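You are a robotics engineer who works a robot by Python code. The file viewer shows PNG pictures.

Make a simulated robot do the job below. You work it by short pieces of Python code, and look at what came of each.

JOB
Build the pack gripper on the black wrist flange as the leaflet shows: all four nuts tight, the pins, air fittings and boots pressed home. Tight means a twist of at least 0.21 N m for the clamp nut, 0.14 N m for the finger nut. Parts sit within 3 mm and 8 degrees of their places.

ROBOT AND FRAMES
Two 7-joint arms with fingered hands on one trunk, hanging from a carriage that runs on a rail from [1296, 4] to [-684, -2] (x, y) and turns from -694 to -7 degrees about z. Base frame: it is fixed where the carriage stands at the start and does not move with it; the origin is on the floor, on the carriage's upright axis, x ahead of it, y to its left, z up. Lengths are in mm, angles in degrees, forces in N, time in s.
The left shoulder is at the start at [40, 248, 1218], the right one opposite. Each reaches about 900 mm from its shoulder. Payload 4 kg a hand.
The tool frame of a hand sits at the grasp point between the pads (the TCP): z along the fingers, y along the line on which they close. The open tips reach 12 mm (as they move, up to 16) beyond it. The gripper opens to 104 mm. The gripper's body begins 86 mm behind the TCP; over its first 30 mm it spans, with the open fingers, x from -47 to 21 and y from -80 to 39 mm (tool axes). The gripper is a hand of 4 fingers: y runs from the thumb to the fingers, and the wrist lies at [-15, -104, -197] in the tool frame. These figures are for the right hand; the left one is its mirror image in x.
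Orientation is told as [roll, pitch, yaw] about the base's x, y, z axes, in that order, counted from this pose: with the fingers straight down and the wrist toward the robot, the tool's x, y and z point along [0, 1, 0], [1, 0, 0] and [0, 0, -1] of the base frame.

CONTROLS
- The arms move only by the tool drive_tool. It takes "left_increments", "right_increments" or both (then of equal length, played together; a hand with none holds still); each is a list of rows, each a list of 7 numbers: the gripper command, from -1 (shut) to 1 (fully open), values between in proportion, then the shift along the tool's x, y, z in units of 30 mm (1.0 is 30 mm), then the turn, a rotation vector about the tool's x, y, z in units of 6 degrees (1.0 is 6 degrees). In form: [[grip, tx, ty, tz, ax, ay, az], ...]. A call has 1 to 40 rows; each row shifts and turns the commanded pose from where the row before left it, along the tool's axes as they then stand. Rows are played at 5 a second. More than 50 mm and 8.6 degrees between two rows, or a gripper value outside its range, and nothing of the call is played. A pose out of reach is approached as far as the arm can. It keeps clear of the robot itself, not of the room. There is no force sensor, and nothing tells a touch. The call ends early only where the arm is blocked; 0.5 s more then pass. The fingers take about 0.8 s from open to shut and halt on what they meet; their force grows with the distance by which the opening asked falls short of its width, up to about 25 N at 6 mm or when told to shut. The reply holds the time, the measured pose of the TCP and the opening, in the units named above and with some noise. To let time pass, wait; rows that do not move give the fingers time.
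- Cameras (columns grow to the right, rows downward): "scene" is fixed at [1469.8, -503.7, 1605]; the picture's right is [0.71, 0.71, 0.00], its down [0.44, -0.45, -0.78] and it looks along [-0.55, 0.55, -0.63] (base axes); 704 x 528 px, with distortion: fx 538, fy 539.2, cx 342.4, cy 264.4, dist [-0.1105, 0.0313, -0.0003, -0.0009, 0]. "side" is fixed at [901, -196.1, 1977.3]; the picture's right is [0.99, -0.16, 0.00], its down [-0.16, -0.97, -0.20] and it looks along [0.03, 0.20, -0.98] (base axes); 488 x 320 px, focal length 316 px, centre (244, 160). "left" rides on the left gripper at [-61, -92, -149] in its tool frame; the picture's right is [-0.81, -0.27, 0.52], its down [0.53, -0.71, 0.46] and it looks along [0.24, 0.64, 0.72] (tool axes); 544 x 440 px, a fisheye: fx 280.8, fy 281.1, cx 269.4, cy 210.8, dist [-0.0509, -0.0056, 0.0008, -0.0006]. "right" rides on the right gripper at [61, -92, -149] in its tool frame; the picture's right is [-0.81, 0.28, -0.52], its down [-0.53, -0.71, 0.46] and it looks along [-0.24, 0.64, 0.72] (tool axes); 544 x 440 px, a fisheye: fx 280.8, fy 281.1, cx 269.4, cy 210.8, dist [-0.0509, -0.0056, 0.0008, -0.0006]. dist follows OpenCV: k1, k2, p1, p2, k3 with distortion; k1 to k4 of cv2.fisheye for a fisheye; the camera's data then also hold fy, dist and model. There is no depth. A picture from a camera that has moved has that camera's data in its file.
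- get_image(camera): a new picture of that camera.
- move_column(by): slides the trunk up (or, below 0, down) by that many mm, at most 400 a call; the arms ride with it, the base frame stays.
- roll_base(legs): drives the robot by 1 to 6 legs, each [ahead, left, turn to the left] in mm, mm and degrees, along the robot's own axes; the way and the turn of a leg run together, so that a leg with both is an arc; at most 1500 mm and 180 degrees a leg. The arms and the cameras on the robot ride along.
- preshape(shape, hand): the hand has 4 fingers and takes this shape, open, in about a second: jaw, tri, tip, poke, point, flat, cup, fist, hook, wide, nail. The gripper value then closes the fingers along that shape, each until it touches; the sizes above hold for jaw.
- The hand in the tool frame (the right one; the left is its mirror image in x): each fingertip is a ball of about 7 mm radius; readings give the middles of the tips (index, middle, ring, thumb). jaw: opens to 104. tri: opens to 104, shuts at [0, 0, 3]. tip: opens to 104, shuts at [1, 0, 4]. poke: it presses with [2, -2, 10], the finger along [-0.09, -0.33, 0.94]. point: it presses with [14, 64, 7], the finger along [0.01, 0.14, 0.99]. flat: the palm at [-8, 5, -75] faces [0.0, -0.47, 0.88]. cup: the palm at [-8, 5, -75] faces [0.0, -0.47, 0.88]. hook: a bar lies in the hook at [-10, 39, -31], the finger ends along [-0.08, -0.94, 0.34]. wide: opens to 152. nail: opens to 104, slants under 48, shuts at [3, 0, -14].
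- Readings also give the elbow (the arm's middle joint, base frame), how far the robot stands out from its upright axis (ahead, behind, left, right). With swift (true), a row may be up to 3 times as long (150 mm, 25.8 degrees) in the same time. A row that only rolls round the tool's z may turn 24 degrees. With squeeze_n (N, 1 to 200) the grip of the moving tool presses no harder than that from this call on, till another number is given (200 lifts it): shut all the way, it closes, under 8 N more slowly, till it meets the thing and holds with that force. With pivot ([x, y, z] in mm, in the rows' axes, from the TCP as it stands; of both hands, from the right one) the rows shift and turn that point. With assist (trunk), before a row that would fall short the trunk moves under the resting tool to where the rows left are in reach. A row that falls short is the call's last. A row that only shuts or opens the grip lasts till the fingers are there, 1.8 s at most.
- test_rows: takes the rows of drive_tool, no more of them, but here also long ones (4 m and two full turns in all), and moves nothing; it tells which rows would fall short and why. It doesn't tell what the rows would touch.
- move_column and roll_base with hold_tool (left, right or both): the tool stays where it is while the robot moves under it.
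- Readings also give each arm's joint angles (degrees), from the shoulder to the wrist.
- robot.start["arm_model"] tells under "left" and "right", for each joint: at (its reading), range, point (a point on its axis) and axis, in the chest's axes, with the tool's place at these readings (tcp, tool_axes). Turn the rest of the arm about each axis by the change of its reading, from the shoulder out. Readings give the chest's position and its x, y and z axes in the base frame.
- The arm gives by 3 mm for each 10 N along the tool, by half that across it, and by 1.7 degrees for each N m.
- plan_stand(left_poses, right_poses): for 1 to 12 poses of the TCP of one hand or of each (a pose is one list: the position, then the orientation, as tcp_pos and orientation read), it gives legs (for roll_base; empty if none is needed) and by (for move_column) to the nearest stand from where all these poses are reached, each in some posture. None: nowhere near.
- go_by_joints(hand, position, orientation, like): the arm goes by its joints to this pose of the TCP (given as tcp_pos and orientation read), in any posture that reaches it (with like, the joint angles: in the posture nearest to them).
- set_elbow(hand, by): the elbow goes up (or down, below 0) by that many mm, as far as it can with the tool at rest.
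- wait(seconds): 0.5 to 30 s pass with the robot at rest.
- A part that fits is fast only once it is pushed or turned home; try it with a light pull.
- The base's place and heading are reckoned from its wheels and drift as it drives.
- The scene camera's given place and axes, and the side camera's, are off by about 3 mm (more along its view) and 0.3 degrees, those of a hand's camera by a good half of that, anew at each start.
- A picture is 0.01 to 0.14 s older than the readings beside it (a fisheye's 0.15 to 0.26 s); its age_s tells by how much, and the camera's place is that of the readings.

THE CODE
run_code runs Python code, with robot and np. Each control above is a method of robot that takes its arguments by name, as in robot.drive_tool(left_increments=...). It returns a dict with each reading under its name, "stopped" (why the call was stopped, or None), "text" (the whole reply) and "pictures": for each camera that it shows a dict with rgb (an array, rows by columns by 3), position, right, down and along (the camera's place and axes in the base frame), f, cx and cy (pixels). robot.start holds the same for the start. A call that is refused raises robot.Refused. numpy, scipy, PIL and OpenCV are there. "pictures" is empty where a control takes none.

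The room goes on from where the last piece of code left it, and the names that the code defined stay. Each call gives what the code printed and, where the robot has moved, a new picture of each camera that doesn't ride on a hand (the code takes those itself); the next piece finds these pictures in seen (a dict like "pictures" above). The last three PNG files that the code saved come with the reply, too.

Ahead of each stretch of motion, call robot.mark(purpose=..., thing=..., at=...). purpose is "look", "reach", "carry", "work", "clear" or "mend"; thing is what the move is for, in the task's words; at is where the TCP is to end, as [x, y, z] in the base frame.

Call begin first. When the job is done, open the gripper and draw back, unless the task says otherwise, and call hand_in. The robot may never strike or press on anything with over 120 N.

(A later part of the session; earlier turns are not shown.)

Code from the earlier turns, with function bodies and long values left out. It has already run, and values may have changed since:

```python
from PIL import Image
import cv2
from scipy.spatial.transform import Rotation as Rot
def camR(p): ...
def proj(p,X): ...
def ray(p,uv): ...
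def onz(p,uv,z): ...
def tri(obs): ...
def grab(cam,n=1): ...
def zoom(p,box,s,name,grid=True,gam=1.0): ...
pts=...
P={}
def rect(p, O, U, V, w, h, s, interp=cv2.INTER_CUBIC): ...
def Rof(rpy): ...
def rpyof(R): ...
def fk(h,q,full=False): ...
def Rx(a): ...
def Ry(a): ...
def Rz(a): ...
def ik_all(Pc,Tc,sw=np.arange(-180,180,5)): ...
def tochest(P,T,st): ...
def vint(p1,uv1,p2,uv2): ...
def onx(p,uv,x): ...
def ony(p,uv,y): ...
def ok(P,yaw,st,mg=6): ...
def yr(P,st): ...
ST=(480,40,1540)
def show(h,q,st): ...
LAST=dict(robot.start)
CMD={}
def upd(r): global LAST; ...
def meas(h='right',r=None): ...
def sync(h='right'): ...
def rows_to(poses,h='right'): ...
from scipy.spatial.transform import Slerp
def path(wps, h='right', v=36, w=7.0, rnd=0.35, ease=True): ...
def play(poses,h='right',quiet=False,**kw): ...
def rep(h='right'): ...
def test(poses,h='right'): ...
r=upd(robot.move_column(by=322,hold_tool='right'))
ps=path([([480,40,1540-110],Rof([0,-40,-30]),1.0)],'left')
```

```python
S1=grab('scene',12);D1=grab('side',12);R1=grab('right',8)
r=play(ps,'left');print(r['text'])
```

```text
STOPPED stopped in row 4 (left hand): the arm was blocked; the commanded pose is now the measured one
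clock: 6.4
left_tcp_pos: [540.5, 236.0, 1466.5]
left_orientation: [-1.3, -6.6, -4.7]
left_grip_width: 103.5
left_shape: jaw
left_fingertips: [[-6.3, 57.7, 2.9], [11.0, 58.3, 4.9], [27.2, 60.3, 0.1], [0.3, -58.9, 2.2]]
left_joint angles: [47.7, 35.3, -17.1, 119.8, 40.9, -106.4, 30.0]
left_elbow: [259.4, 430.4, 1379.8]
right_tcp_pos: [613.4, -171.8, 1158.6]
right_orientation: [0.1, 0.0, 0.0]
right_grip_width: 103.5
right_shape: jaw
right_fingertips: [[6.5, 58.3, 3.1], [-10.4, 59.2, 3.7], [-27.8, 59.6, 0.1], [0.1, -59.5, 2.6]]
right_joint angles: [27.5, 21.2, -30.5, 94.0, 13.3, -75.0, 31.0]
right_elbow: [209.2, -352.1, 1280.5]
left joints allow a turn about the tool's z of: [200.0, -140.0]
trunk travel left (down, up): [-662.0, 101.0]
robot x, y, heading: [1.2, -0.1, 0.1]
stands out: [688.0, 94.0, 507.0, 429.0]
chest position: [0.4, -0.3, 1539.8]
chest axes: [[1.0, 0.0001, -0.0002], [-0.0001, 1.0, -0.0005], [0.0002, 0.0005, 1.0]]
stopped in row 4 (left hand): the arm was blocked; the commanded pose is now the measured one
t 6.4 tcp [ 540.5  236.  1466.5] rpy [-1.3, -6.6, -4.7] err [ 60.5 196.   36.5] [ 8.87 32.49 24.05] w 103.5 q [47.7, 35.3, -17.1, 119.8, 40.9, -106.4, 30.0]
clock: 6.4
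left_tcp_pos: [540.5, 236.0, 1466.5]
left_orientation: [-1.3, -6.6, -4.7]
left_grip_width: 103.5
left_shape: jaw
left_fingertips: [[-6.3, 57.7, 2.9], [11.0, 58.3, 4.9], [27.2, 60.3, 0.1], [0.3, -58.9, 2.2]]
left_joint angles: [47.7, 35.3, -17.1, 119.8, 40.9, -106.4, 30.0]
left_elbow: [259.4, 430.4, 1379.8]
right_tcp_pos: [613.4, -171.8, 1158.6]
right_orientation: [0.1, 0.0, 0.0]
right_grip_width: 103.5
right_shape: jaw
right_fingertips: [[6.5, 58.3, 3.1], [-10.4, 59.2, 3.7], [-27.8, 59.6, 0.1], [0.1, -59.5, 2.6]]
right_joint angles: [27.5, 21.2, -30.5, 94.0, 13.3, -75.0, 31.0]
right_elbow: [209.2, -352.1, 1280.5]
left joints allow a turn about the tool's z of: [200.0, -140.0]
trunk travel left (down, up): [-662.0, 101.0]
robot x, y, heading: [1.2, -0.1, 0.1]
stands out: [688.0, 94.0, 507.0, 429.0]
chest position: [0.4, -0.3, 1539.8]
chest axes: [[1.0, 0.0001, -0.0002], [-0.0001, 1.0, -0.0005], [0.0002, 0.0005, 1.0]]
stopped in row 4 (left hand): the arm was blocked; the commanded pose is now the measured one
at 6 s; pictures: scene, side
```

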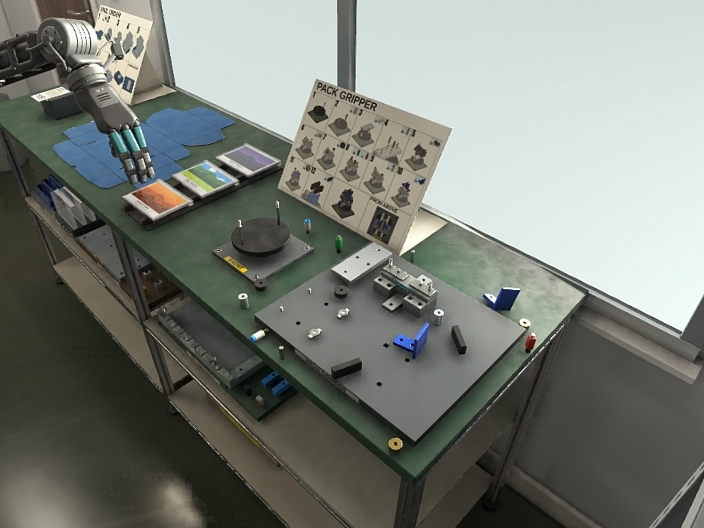

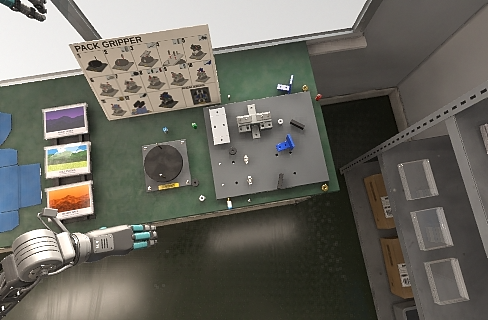

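```python
robot.mark(purpose='mend',thing='left arm, clear of the window',at=[480,40,1430])
r=upd(robot.set_elbow(hand='left',by=-80));print(r['stopped'],r['left_elbow'],r['stands out'],r['left_joint angles'])
q=[18,12,-28,136,10,-70,10]
show('left',q,(0,0,1540));show('left',q,ST)
q0=np.array(r['left_joint angles'])
for a in np.linspace(0,1,5):
    P_,T_,pts_,_=fk('left',q0+a*(np.array(q)-q0),True);print(P_,pts_[3],pts_[5])
```

```text
None [272.6, 364.6, 1343.0] [688.0, 94.0, 435.0, 429.0] [44.3, 21.8, -8.3, 119.6, 28.4, -113.7, 18.6]
[18, 12, -28, 136, 10, -70, 10] chest tcp [ 497.72   20.25 -124.87] rpy [  4.25 -37.91 -32.84] | base: elbow [ 164.8   301.61 1243.74] wrist [ 326.51  131.21 1507.05] tcp [ 497.72   20.25 1415.13]
[18, 12, -28, 136, 10, -70, 10] chest tcp [ 497.72   20.25 -124.87] rpy [  4.25 -37.91 -32.84] | base: elbow [ 412.37  336.98 1243.74] wrist [ 645.78  310.39 1507.05] tcp [ 848.26  335.44 1415.13]
[541.74 237.67 -72.09] [ 273.3   364.63 -195.51] [417.3  267.12 111.54]
[ 549.99  184.85 -100.66] [ 252.39  349.13 -225.64] [407.26 226.21  66.64]
[ 544.95  128.84 -120.59] [ 227.01  333.42 -252.93] [387.53 189.48  26.42]
[ 527.02   72.62 -129.33] [ 197.62  317.56 -276.67] [359.89 157.63  -7.21]
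[ 497.72   20.25 -124.87] [ 164.8   301.61 -296.26] [326.51 131.21 -32.95]
at 8 s; pictures: scene, side
```

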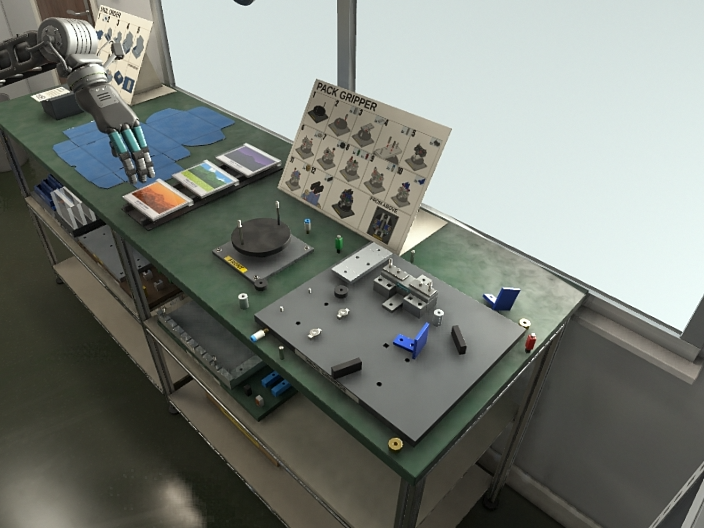

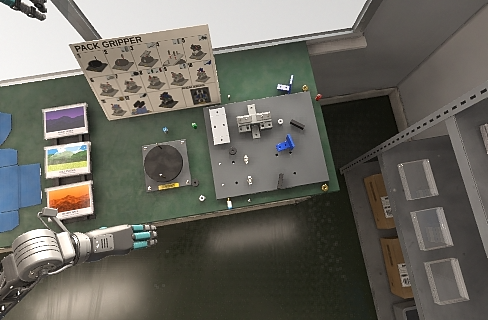

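```python
r=upd(robot.go_by_joints(hand='left',position=[498,20,1415],orientation=[4.3,-37.9,-32.8],like=q));print(r['text'])
```

```text
clock: 9.5
left_tcp_pos: [555.1, 81.0, 1488.5]
left_orientation: [8.1, -35.4, -19.1]
left_grip_width: 103.5
left_shape: jaw
left_fingertips: [[-6.3, 57.7, 2.9], [11.0, 58.3, 4.9], [27.2, 60.3, 0.1], [0.3, -58.9, 2.2]]
left_joint angles: [57.1, 37.6, -47.9, 129.7, 17.7, -80.9, 46.3]
left_elbow: [278.5, 427.3, 1412.4]
right_tcp_pos: [612.1, -171.2, 1160.1]
right_orientation: [0.1, 0.0, 0.0]
right_grip_width: 103.5
right_shape: jaw
right_fingertips: [[6.5, 58.3, 3.1], [-10.4, 59.2, 3.7], [-27.8, 59.6, 0.1], [0.1, -59.5, 2.6]]
right_joint angles: [27.4, 21.1, -30.5, 93.9, 13.3, -75.0, 31.0]
right_elbow: [209.2, -352.1, 1280.5]
trunk travel left (down, up): [-662.0, 101.0]
robot x, y, heading: [1.2, -0.1, 0.1]
stands out: [688.0, 94.0, 508.0, 428.0]
chest position: [0.6, 0.0, 1540.0]
chest axes: [[1.0, 0.0001, 0.0], [-0.0001, 1.0, -0.0001], [0.0, 0.0001, 1.0]]
stopped (left hand): the arm was blocked; the commanded pose is now the measured one
at 10 s; pictures: scene, side
```

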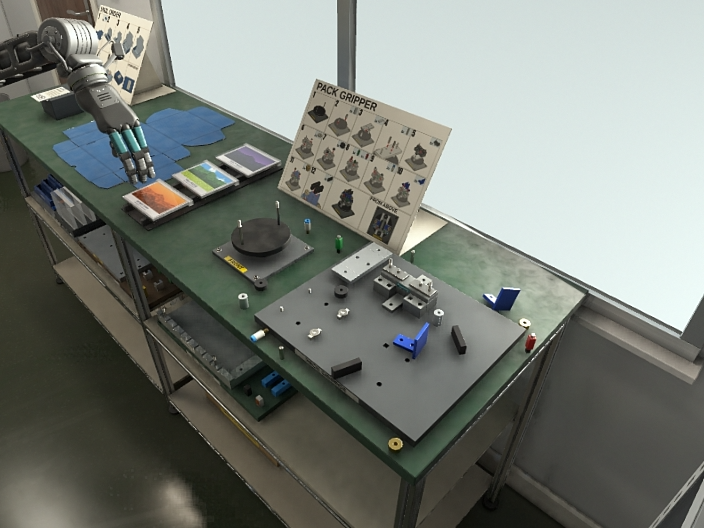

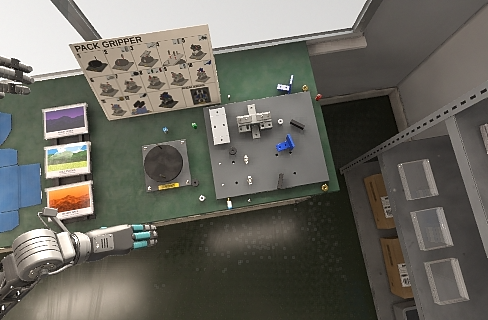

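```python
r=upd(robot.set_elbow(hand='left',by=-130));print(r['stopped'],r['left_elbow'],r['stands out'],r['left_joint angles'],r['left_tcp_pos'])
show('left',r['left_joint angles'],ST)
```

```text
None [242.5, 270.6, 1284.7] [689.0, 94.0, 341.0, 428.0] [33.5, 6.4, -23.3, 129.7, 1.2, -86.8, 11.2] [554.4, 82.8, 1488.0]
[33.5, 6.4, -23.3, 129.7, 1.2, -86.8, 11.2] chest tcp [554.33  82.63 -51.36] rpy [  8.08 -35.56 -19.12] | base: elbow [ 490.49  364.34 1285.61] wrist [ 669.39  336.39 1588.49] tcp [ 851.53  419.62 1488.64]
at 11 s; pictures: scene, side
```

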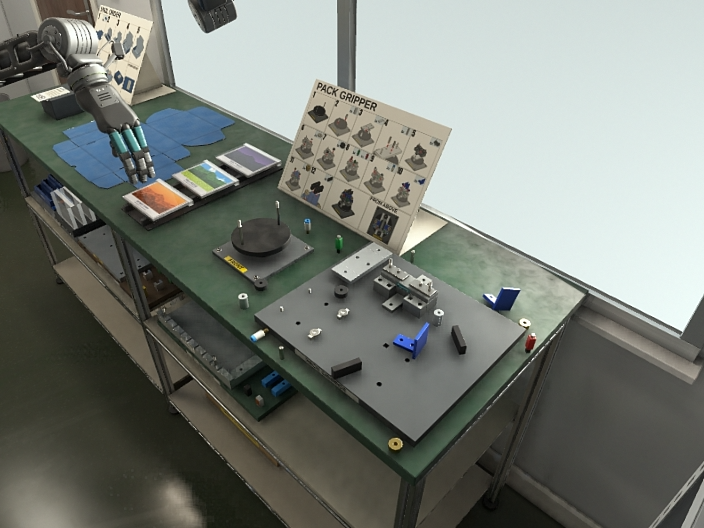

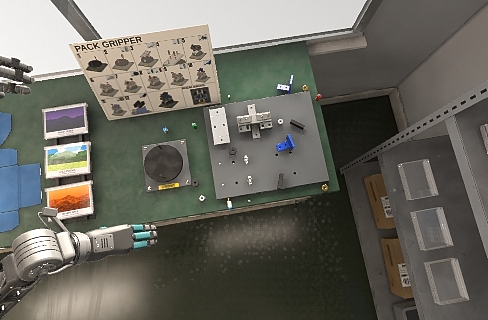

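```python
robot.mark(purpose='reach',thing='spacer',at=[1082,232,1160])
r=upd(robot.roll_base(legs=[[489,0.6,0],[0,0,37]]));print(r['text'])
sync('right');sync('left')
R2=grab('right',8);zoom(R2,(0,0,544,440),2.5,'a.png')
```

```text
clock: 15.7
left_tcp_pos: [881.8, 403.4, 1488.5]
left_orientation: [8.1, -35.5, 18.2]
left_grip_width: 103.5
left_shape: jaw
left_fingertips: [[-6.3, 57.7, 2.9], [11.0, 58.3, 4.9], [27.2, 60.3, 0.1], [0.3, -58.9, 2.2]]
left_joint angles: [33.5, 6.5, -23.4, 129.7, 1.3, -86.8, 11.3]
left_elbow: [520.5, 367.7, 1285.8]
right_tcp_pos: [1082.0, 237.8, 1158.1]
right_orientation: [-0.1, 0.0, 37.3]
right_grip_width: 103.5
right_shape: jaw
right_fingertips: [[6.5, 58.3, 3.1], [-10.4, 59.2, 3.7], [-27.8, 59.6, 0.1], [0.1, -59.5, 2.6]]
right_joint angles: [27.5, 21.1, -30.6, 93.9, 13.2, -75.0, 31.0]
right_elbow: [867.2, -153.3, 1278.9]
trunk travel left (down, up): [-663.0, 100.0]
robot x, y, heading: [493.6, -0.8, 37.3]
stands out: [688.0, 94.0, 342.0, 428.0]
chest position: [490.4, 1.0, 1539.9]
chest axes: [[0.7955, 0.606, 0.0], [-0.606, 0.7955, 0.0001], [0.0001, -0.0001, 1.0]]
at 16 s; pictures: scene, side, a.png
```

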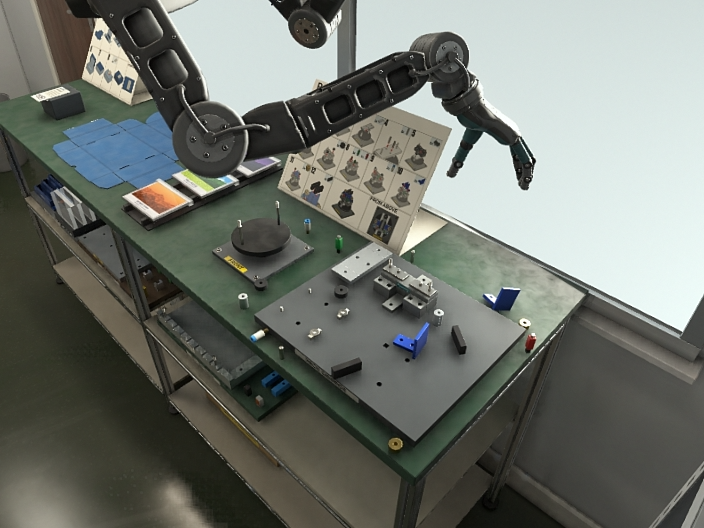

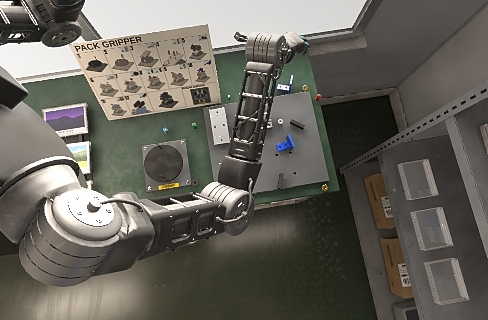

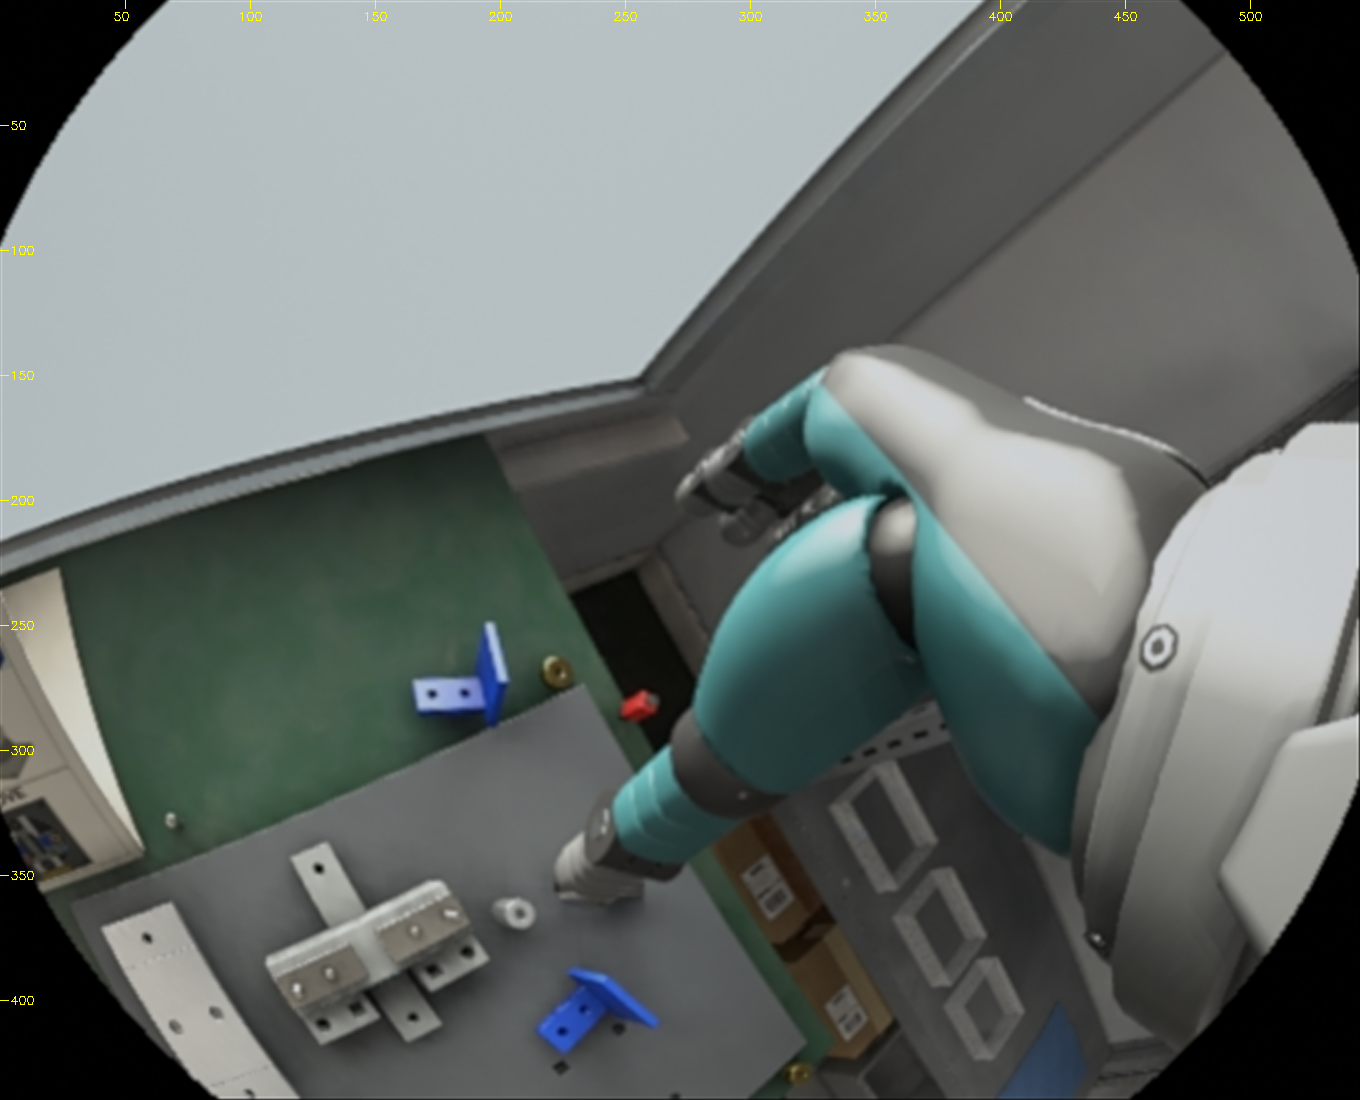

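```python
robot.mark(purpose='reach',thing='spacer',at=[1085,144,1000])
r=upd(robot.preshape(shape='tri',hand='right'));print(r['right_fingertips'],r['right_grip_width'],r['right_tcp_pos'])
ps=path([([1085,144,990],Rof([0,0,45]),-0.2)])
test(ps)
```

```text
[[7.7, 57.6, 3.3], [-8.5, 59.1, 3.6], [-25.0, -7.3, -49.7], [0.1, -59.5, 2.6]] 101.9 [1082.1, 237.5, 1158.1]
every row is in reach
right fingertips at the last pose, as now bent (base frame): [[1121.0, 189.0, 988.0], [1133.0, 178.0, 987.0], [1097.0, 119.0, 1041.0], [1043.0, 101.0, 989.0]]
at 17 s; pictures: scene, side
```

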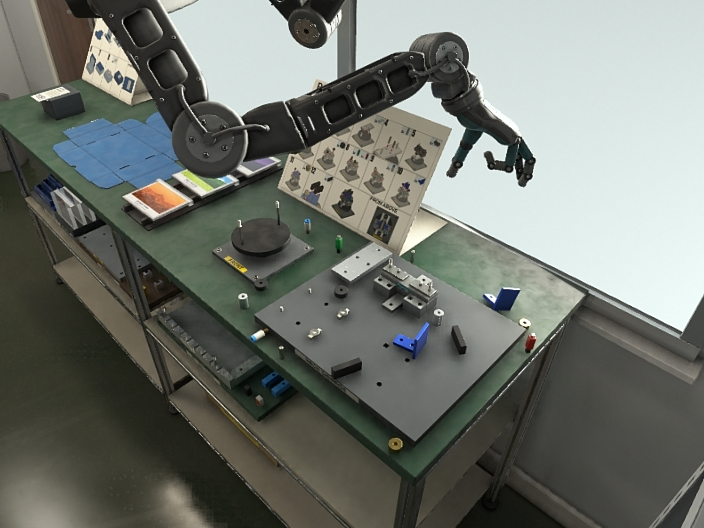

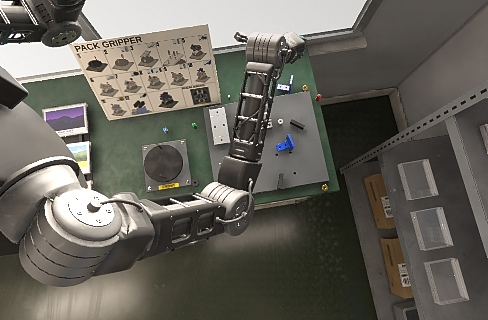

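```python
sync()
V={}
def snap(name,n=6,cam='right'):
    p=grab(cam,n);p['tcp']=meas()[0];p['R']=meas()[1];p['cmd']=[np.array(CMD['right'][0]),CMD['right'][1].copy()];p['tips']=LAST['right_fingertips'];V[name]=p;return p
R2['tcp'],R2['R']=np.array([1082.0,237.8,1158.1]),Rof([-0.1,0,37.3]);V['R2']=R2
ps=path([([1085,140,975],Rof([0,0,72]),-0.2)])
t=robot.test_rows(right_increments=rows_to(ps))['text'];print(t)
if t.startswith('every'):
    r=play(ps);print(r['text'])
    p=snap('R3');zoom(p,(0,0,544,440),2.5,'a.png')
```

```text
every row is in reach
right fingertips at the last pose, as now bent (base frame): [[1095.0, 196.0, 973.0], [1112.0, 192.0, 972.0], [1106.0, 124.0, 1026.0], [1067.0, 83.0, 974.0]]
t 18.5 tcp [1086.3  139.   976. ] rpy [-0.2, 0.3, 71.8] err [ 1.3 -1.   1. ] [-0.35 -0.1  -0.2 ] w 41.8 q [19.7, 33.9, -36.5, 74.0, 54.0, -40.3, -23.0]
clock: 18.5
left_tcp_pos: [881.9, 403.3, 1488.5]
left_orientation: [8.2, -35.5, 18.2]
left_grip_width: 103.5
left_shape: jaw
left_fingertips: [[-6.3, 57.7, 2.9], [11.0, 58.3, 4.9], [27.2, 60.3, 0.1], [0.3, -58.9, 2.2]]
left_joint angles: [33.6, 6.5, -23.4, 129.7, 1.2, -86.8, 11.3]
left_elbow: [519.0, 367.3, 1285.0]
right_tcp_pos: [1086.3, 139.0, 976.0]
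right_orientation: [-0.2, 0.3, 71.8]
right_grip_width: 41.8
right_shape: tri
right_fingertips: [[8.7, 25.3, 3.3], [-9.0, 27.7, 2.6], [-24.9, -7.0, -56.5], [0.3, -27.9, 3.1]]
right_joint angles: [19.7, 33.9, -36.5, 74.0, 54.0, -40.3, -23.0]
right_elbow: [869.3, -232.3, 1286.9]
right joints allow a turn about the tool's z of: [160.0, -70.0]
trunk travel left (down, up): [-663.0, 100.0]
robot x, y, heading: [493.6, -0.8, 37.3]
stands out: [619.0, 94.0, 342.0, 494.0]
chest position: [490.4, 0.9, 1539.9]
chest axes: [[0.7956, 0.6058, 0.0], [-0.6058, 0.7956, 0.0], [0.0, 0.0, 1.0]]
at 18 s; pictures: scene, side, a.png
```

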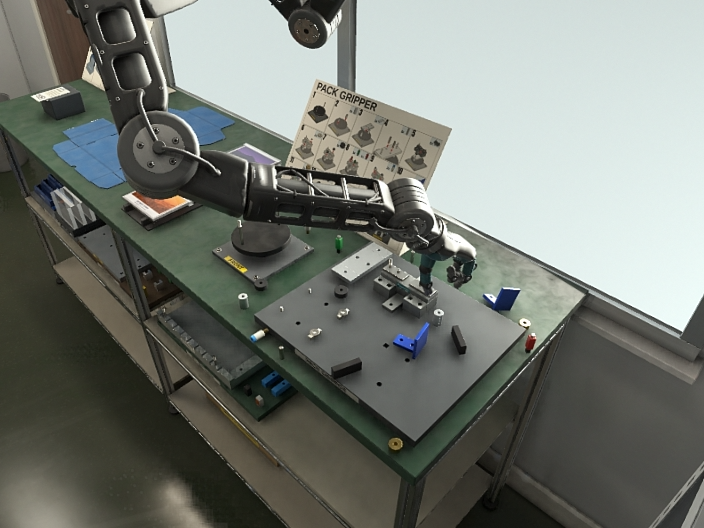

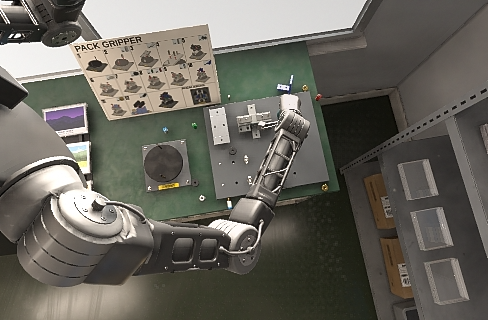

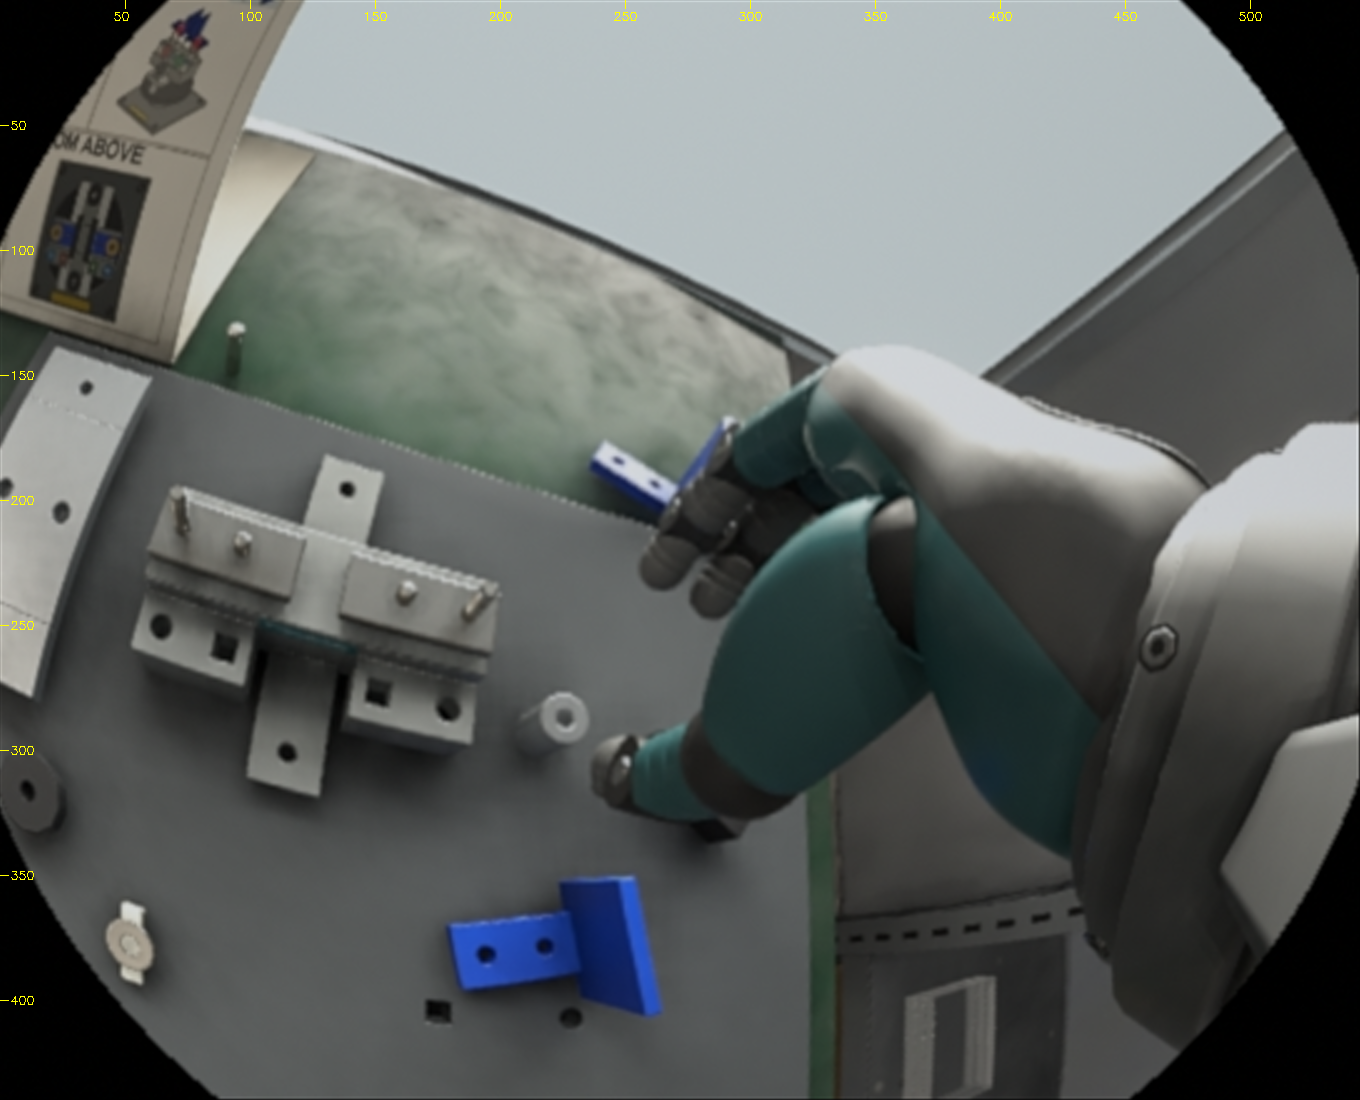

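```python
from scipy.optimize import least_squares
from scipy import ndimage as ndi
V['S']=S1;V['D']=D1;R1['tcp'],R1['R']=np.array([613.8,-171.9,1158.1]),Rof([0.1,0,0]);V['R1']=R1
def top(p,c,half,s=10,z=None):
    c=np.array(c,float)
    return rect(p,c+np.array([-half,half,0]),np.array([1.,0,0]),np.array([0,-1.,0]),2*half,2*half,s)
def blob(p,uv,z,r,dark=True):
    c=onz(p,uv,z);s=8;half=r*2+2
    for it in range(3):
        im=top(p,c,half,s);g=im.astype(float).mean(2)
        yy,xx=np.mgrid[:g.shape[0],:g.shape[1]];X=xx/s-half;Y=half-yy/s;rr=np.hypot(X,Y)
        if not dark:g=-g
        pix=np.linalg.norm(c-p['position'])/p['f']
        bg=np.median(g[(rr>r+0.8*pix)&(rr<r+0.8*pix+1.5)]);lo=np.percentile(g[rr<r],60)
        w=np.clip((bg-g)/(bg-lo+1e-6),0,1);w=np.clip((w-0.25)/0.5,0,1)*(rr<r+1.2*pix+0.3)
        if w.sum()<1:break
        c=c+np.array([(w*X).sum(),(w*Y).sum(),0])/w.sum()
    return proj(p,c)[0],np.sqrt(w.sum()/np.pi)/s,im
OBS=[] # (view,name,uv,sigma)
def sheet(ims,name,cell=110,nc=12):
    n=len(ims);W=np.zeros((((n-1)//nc+1)*(cell+14),nc*cell,3),np.uint8)
    for i,(t,im) in enumerate(ims):
        im=cv2.resize(im,(cell,cell));cv2.drawMarker(im,(cell//2,cell//2),(255,0,0),0,8)
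        y,x=(i//nc)*(cell+14),(i%nc)*cell;W[y+14:y+14+cell,x:x+cell]=im;cv2.putText(W,t,(x,y+11),0,0.36,(255,255,0),1)
    Image.fromarray(W).save(name)
P['fing1_h2']=np.array([1090,59,882.5]);P['fing2_h1']=onz(R2,(172.7,277.5),868);P['fing2_h2']=onz(R2,(185.8,277.2),868)
RAD={'plate_h1':2.7,'plate_h2':2.7,'plate_h3':3,'plate_h4':3,'body_tabF':2.7,'body_tabB':2.7,'body_h1':3.5,'body_h2':4,'body_h3':4,'body_h4':3.5,'spacer2_top':2.7,'spacer1_top':2.7,'fing1_h1':2.7,'fing1_h2':2.7,'fing2_h1':2.7,'fing2_h2':2.7,'hole1':3.8,'hole2':3.8,'hole3':4.2,'hole4':3.8,'hole5':3.8,'nut1':2.6,'nut2':2.6,'brass1':2.6,'brass2':2.6}
man={'R3':{'plate_h2':(34.5,155),'plate_h4':(24.5,204.7),'body_tabF':(115,301),'body_tabB':(139,195.7),'body_h1':(64.3,250.5),'body_h2':(90,258.7),'body_h3':(151,277),'body_h4':(179.3,283.3),'spacer2_top':(226,287),'fing1_h1':(194.5,381.7),'fing1_h2':(217.8,378.4),'fing2_h1':(247.2,184),'fing2_h2':(262,193.5),'hole3':(175.2,404.4),'hole4':(228.2,407),'nut2':(11,316)},
'R2':{'plate_h2':(59,375),'plate_h3':(70.3,410.6),'plate_h4':(86.5,405),'body_tabF':(165,407),'body_tabB':(127.4,347.3),'body_h1':(129.2,409.4),'body_h3':(173.3,387.8),'body_h4':(187,380.5),'spacer2_top':(208,365.3),'fing1_h1':(225,412.4),'fing2_h1':(172.7,277.5),'fing2_h2':(185.8,277.2),'hole3':(224.2,427),'hole4':(247.4,411.3),'brass2':(223,267.6)},
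'S':{k:pts[k][0] for k in RAD if k in pts},'D':{k:pts[k][1] for k in RAD if k in pts}}
ims=[]
for v,d in man.items():
    for k,uv in d.items():
        u,r_,im=blob(V[v],uv,P[k][2],RAD[k]);OBS.append((v,k,u,0.25));ims.append((f'{v} {k[:10]} {r_:.1f}',im))
sheet(ims,'a.png')
```

```text
at 18 s; pictures: a.png
```

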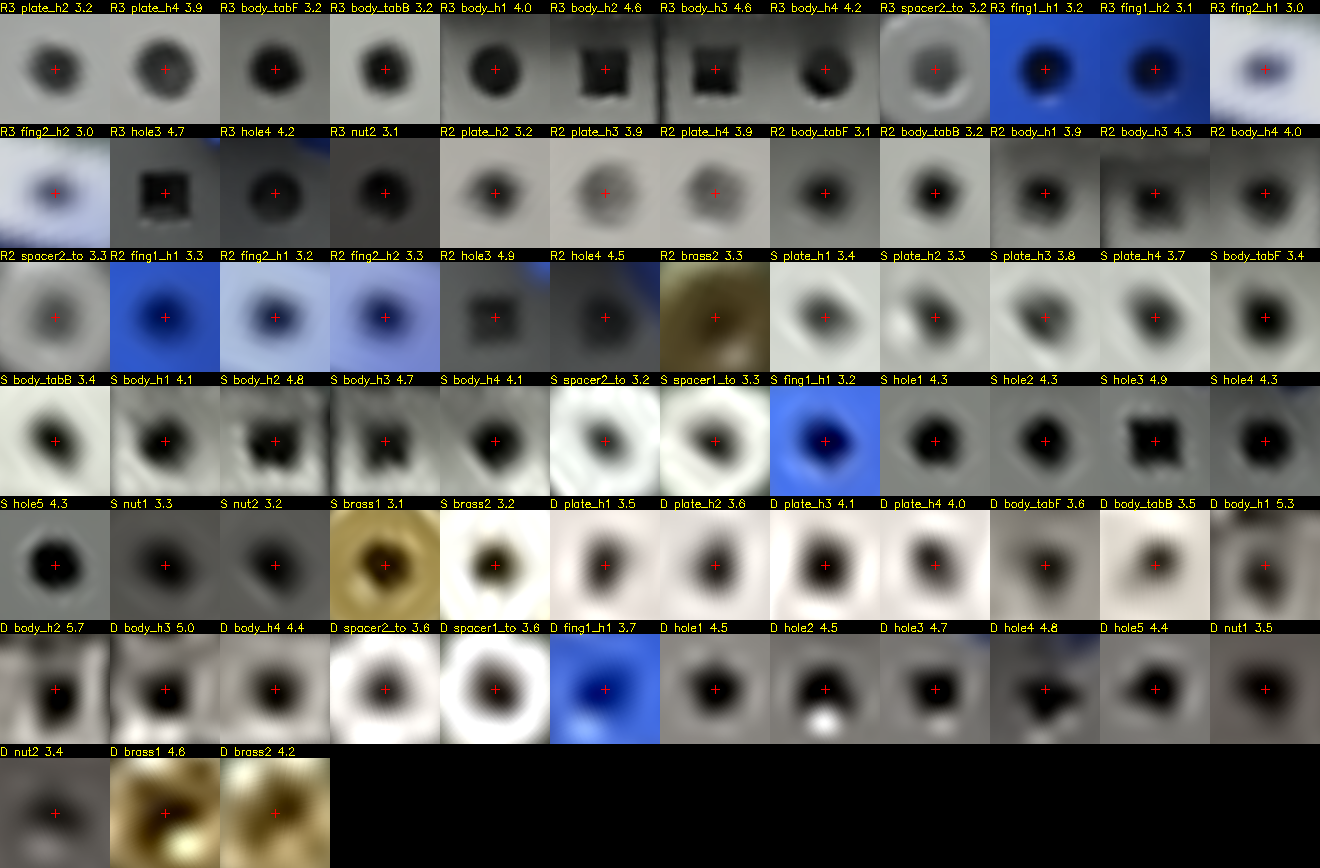

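```python
def rv(v): return Rot.from_rotvec(np.radians(v)).as_matrix()
MOUNT=np.zeros(6);DV={};DST={}
for v in V: V[v].setdefault('stand',1)
V['R1']['stand']=0
REFST=1
def adj(p,dv=None,mount=None,dst=None):
    q=dict(p);Rc=camR(p).T;o=np.array(p['position'],float)
    if 'tcp' in p:
        m=MOUNT if mount is None else mount
        o=o+Rc@m[:3];Rc=Rc@rv(m[3:]);c=np.array(p['tcp'],float);Rt=p['R']
        if dv is not None:
            o=c+rv(dv[3:])@(o-c)+dv[:3];Rc=rv(dv[3:])@Rc;c=c+dv[:3];Rt=rv(dv[3:])@Rt
        ds=DST.get(p.get('stand'),None) if dst is None else dst
        if ds is not None:
            piv=np.array([700,0,0.]);M=Rz(ds[2]);t=np.array([ds[0],ds[1],0]);o=piv+M@(o-piv)+t;Rc=M@Rc;c=piv+M@(c-piv)+t;Rt=M@Rt
        q['tcp']=c;q['R']=Rt
    elif dv is not None: o=o+dv[:3];Rc=rv(dv[3:])@Rc
    q['position']=o;q['right'],q['down'],q['along']=Rc.T;return q
def cam(v): return adj(V[v],DV.get(v))
ZPRI={}
def BA(verbose=True):
    global MOUNT
    cnt={}
    for v,k,u,s in OBS: cnt[k]=cnt.get(k,0)+1
    names=[k for k in cnt if cnt[k]>1];O=[o for o in OBS if o[1] in names];views=sorted({o[0] for o in O})
    sts=sorted({V[v]['stand'] for v in views if 'tcp' in V[v]}-{REFST})
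    x0=np.concatenate([MOUNT]+[DV.get(v,np.zeros(6)) for v in views]+[DST.get(s,np.zeros(3)) for s in sts]+[P[k] for k in names])
    nv=len(views);ns=len(sts);idx={k:i for i,k in enumerate(names)}
    byv={v:([idx[o[1]] for o in O if o[0]==v],np.array([o[2] for o in O if o[0]==v]),np.array([o[3] for o in O if o[0]==v])) for v in views}
    def un(x): return x[:6],x[6:6+6*nv].reshape(-1,6),x[6+6*nv:6+6*nv+3*ns].reshape(-1,3),x[6+6*nv+3*ns:].reshape(-1,3)
    def f(x):
        m,dv,ds,X=un(x);r=[];pr=[m/np.array([1.7,1.7,1.7,.17,.17,.17]),(ds/np.array([5,5,.4])).ravel()]
        for i,v in enumerate(views):
            p=V[v];hand='tcp' in p
            d=ds[sts.index(p['stand'])] if hand and p['stand'] in sts else np.zeros(3)
            c=adj(p,dv[i],m,d);ii,uu,ss=byv[v]
            e=((proj(c,X[ii])-uu)/ss[:,None]).ravel();r.append(e/(1+(e/2.5)**2)**0.25)
            pr.append(dv[i]/(np.array([.4,.4,.4,.08,.08,.08]) if hand else np.array([4,4,4,.3,.3,.3])))
        return np.concatenate(r+pr)
    s=least_squares(f,x0);m,dv,ds,X=un(s.x);MOUNT=m.copy()
    for i,v in enumerate(views): DV[v]=dv[i].copy()
    for i,t in enumerate(sts): DST[t]=ds[i].copy()
    for k in names: P[k]=X[idx[k]].copy()
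    if verbose:
        print('mount',MOUNT,'stands',DST)
        for v in views:
            ii,uu,ss=byv[v];e=proj(cam(v),X[ii])-uu;print(v,DV[v],'n',len(ii),'rms',np.sqrt((e**2).mean()).round(2),'worst',names[ii[np.abs(e).max(1).argmax()]],np.abs(e).max().round(2))
    return names
OBS=[(v,k,u,0.3 if v=='D' else 0.2) for v,k,u,s in OBS if not (k.startswith('brass') and v!='S')]
for k in BA(): print(k,P[k])
```

```text
mount [ 2.71 -2.08  5.59 -0.21  0.44 -0.09] stands {}
D [ 1.77 -1.74  4.87 -0.02 -0.26  0.04] n 20 rms 0.19 worst body_h1 0.61
R2 [ 0.14 -0.71 -0.23 -0.07 -0.06 -0.29] n 14 rms 0.18 worst hole3 0.37
R3 [-0.29  0.77  0.13 -0.02  0.02  0.24] n 15 rms 0.09 worst body_h3 0.26
S [13.44 -3.92  4.65  0.28 -0.22  0.09] n 20 rms 0.13 worst body_h3 0.67
plate_h2 [875.47 220.65 890.65]
plate_h4 [891.58 168.31 890.19]
body_tabF [1002.22  116.49  879.8 ]
body_tabB [1001.63  221.79  880.41]
body_h1 [950.17 140.92 897.7 ]
body_h2 [974.5  141.51 897.78]
body_h3 [1029.19  142.26  896.25]
body_h4 [1053.56  142.04  897.99]
spacer2_top [1095.32  146.69  900.38]
fing1_h1 [1078.7    57.84  879.6 ]
fing2_h1 [1125.87  293.26  866.95]
fing2_h2 [1146.65  285.19  869.  ]
hole3 [1063.81   32.69  872.06]
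hole4 [1114.4    33.16  872.3 ]
nut2 [908.29  70.48 888.12]
plate_h3 [859.01 167.89 890.5 ]
plate_h1 [876.09 114.88 890.48]
spacer1_top [777.76 -79.05 881.23]
hole1 [905.01 -44.04 871.37]
hole2 [904.62  31.73 871.53]
hole5 [1114.76  -43.09  871.94]
nut1 [759.4  -19.98 870.07]
at 18 s; pictures: none, as the robot has not moved
```

```python
V['S']['stand']=0;V['D']['stand']=0
def adj(p,dv=None,mount=None,dst=None):
    q=dict(p);Rc=camR(p).T;o=np.array(p['position'],float);hand='tcp' in p
    if hand:
        m=MOUNT if mount is None else mount
        o=o+Rc@m[:3];Rc=Rc@rv(m[3:]);c=np.array(p['tcp'],float);Rt=p['R']
    else: c=o.copy();Rt=np.eye(3)
    if dv is not None:
        M=rv(dv[3:]);o=c+M@(o-c)+dv[:3];Rc=M@Rc;c=c+dv[:3];Rt=M@Rt
    ds=DST.get(p.get('stand'),None) if dst is None else dst
    if ds is not None:
        piv=np.array([700,0,0.]);M=Rz(ds[2]);t=np.array([ds[0],ds[1],0]);o=piv+M@(o-piv)+t;Rc=M@Rc;c=piv+M@(c-piv)+t;Rt=M@Rt
    if hand: q['tcp']=c;q['R']=Rt
    q['position']=o;q['right'],q['down'],q['along']=Rc.T;return q
def BA(verbose=True):
    global MOUNT
    cnt={}
    for v,k,u,s in OBS: cnt[k]=cnt.get(k,0)+1
    names=[k for k in cnt if cnt[k]>1];O=[o for o in OBS if o[1] in names];views=sorted({o[0] for o in O})
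    sts=sorted({V[v]['stand'] for v in views}-{REFST})
    x0=np.concatenate([MOUNT]+[DV.get(v,np.zeros(6)) for v in views]+[DST.get(s,np.zeros(3)) for s in sts]+[P[k] for k in names])
    nv=len(views);ns=len(sts);idx={k:i for i,k in enumerate(names)}
    byv={v:([idx[o[1]] for o in O if o[0]==v],np.array([o[2] for o in O if o[0]==v]),np.array([o[3] for o in O if o[0]==v])) for v in views}
    def un(x): return x[:6],x[6:6+6*nv].reshape(-1,6),x[6+6*nv:6+6*nv+3*ns].reshape(-1,3),x[6+6*nv+3*ns:].reshape(-1,3)
    def f(x):
        m,dv,ds,X=un(x);r=[];pr=[m/np.array([1.3,1.3,1.3,.15,.15,.15]),(ds/np.array([15,15,1.])).ravel()]
        for i,v in enumerate(views):
            p=V[v];hand='tcp' in p
            d=ds[sts.index(p['stand'])] if p['stand'] in sts else np.zeros(3)
            c=adj(p,dv[i],m,d);ii,uu,ss=byv[v]
            e=((proj(c,X[ii])-uu)/ss[:,None]).ravel();r.append(e/(1+(e/2.5)**2)**0.25)
            pr.append(dv[i]/(np.array([.4,.4,.4,.08,.08,.08]) if hand else np.array([4,4,4,.3,.3,.3])))
        return np.concatenate(r+pr)
    s=least_squares(f,x0);m,dv,ds,X=un(s.x);MOUNT=m.copy()
    for i,v in enumerate(views): DV[v]=dv[i].copy()
    for i,t in enumerate(sts): DST[t]=ds[i].copy()
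    for k in names: P[k]=X[idx[k]].copy()
    if verbose:
        print('mount',MOUNT,'stands',DST,'cost',s.cost)
        for v in views:
            ii,uu,ss=byv[v];e=proj(cam(v),X[ii])-uu;print(v,DV[v],'n',len(ii),'rms',np.sqrt((e**2).mean()).round(2),'worst',names[ii[np.abs(e).max(1).argmax()]],np.abs(e).max().round(2))
    return names
ims=[]
for k,uv in {'plate_h1':(117.6,119.2),'hole1':(185,156.3),'hole2':(156,137),'nut1':(135.5,200),'nut2':(145,121),'spacer1_top':(169,207),'hole3':(192,102.3),'hole5':(224.8,109),'fing1_h1':(188,92)}.items():
    u,r_,im=blob(R1,proj(R1,P[k]-[8,3,0])[0],P[k][2],RAD[k]);ims.append((f'{k[:10]} {r_:.1f}',im));print(k,u,uv)
    if k in('plate_h1','hole1','hole2','nut1','spacer1_top','hole3','hole5'): OBS.append(('R1',k,u,0.25))
sheet(ims,'a.png')
for k in BA(): print(k,P[k])
```

```text
plate_h1 [118.4  122.94] (117.6, 119.2)
hole1 [183.84 160.13] (185, 156.3)
hole2 [156.96 142.58] (156, 137)
nut1 [136.11 204.07] (135.5, 200)
nut2 [144.27 124.65] (145, 121)
spacer1_top [168.23 210.29] (169, 207)
hole3 [188.76 106.01] (192, 102.3)
hole5 [225.75 112.7 ] (224.8, 109)
fing1_h1 [188.22  94.71] (188, 92)
mount [ 3.14 -0.59  3.93  0.07  0.26 -0.32] stands {0: array([8.54, 3.78, 0.64])} cost 108.30430188379901
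D [-0.36 -4.9   4.97 -0.27 -0.01  0.04] n 20 rms 0.26 worst plate_h3 0.62
R1 [-0.07  0.13  0.19  0.07 -0.04  0.04] n 7 rms 0.91 worst hole3 2.19
R2 [ 0.16 -1.01 -0.22 -0.12 -0.06 -0.26] n 14 rms 0.19 worst hole3 0.39
R3 [-0.17  1.01 -0.07 -0.02 -0.    0.27] n 15 rms 0.11 worst body_h3 0.26
S [ 7.62 -7.67  4.01 -0.05  0.13 -0.04] n 20 rms 0.16 worst body_h3 0.66
plate_h2 [874.48 218.13 891.34]
plate_h4 [891.05 165.86 890.97]
body_tabF [1002.02  114.87  880.59]
body_tabB [1000.64  220.17  880.97]
body_h1 [949.84 138.92 898.44]
body_h2 [974.18 139.64 898.58]
body_h3 [1028.82  140.84  896.85]
body_h4 [1053.21  140.79  898.52]
spacer2_top [1094.95  145.74  900.86]
fing1_h1 [1078.85   56.86  880.5 ]
fing2_h1 [1124.4   292.58  867.74]
fing2_h2 [1145.24  284.67  869.77]
hole3 [1064.1    31.74  873.11]
hole4 [1114.65   32.49  873.21]
nut2 [908.89  68.2  889.79]
plate_h3 [858.55 165.29 891.51]
plate_h1 [876.22 112.11 891.83]
spacer1_top [781.17 -82.17 885.8 ]
hole1 [906.94 -46.09 874.35]
hole2 [907.41  27.04 876.13]
hole5 [1116.92  -45.15  875.79]
nut1 [762.98 -25.12 875.28]
at 18 s; pictures: a.png
```

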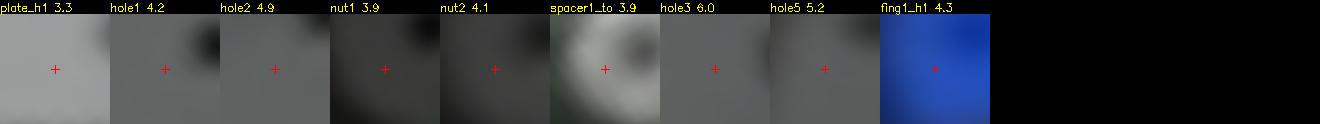

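```python
OBS=[o for o in OBS if o[0]!='R1'];ims=[]
for k,uv in {'plate_h1':(121,119),'hole1':(185,156.3),'hole2':(158,138),'nut1':(137.5,200),'nut2':(146,121),'spacer1_top':(170,207),'hole3':(192,102.3),'hole5':(226,109),'fing1_h1':(190,91),'plate_h2':(89,97),'plate_h3':(99.5,111.5),'plate_h4':(108,104.5)}.items():
    u,r_,im=blob(R1,uv,P[k][2],RAD[k]+0.7);ims.append((f'{k[:10]} {r_:.1f}',im));print(k,u,uv);OBS.append(('R1',k,u,0.25))
sheet(ims,'a.png');zoom(R1,(0,20,280,300),4.5,'b.png')
```

```text
plate_h1 [119.15 119.32] (121, 119)
hole1 [184.58 156.29] (185, 156.3)
hole2 [155.29 137.22] (158, 138)
nut1 [135.12 199.84] (137.5, 200)
nut2 [144.1  121.75] (146, 121)
spacer1_top [171.04 206.91] (170, 207)
hole3 [191.53 102.22] (192, 102.3)
hole5 [224.37 109.23] (226, 109)
fing1_h1 [189.46  91.85] (190, 91)
plate_h2 [89.02 95.83] (89, 97)
plate_h3 [ 99.82 112.13] (99.5, 111.5)
plate_h4 [106.82 103.88] (108, 104.5)
at 18 s; pictures: a.png, b.png
```

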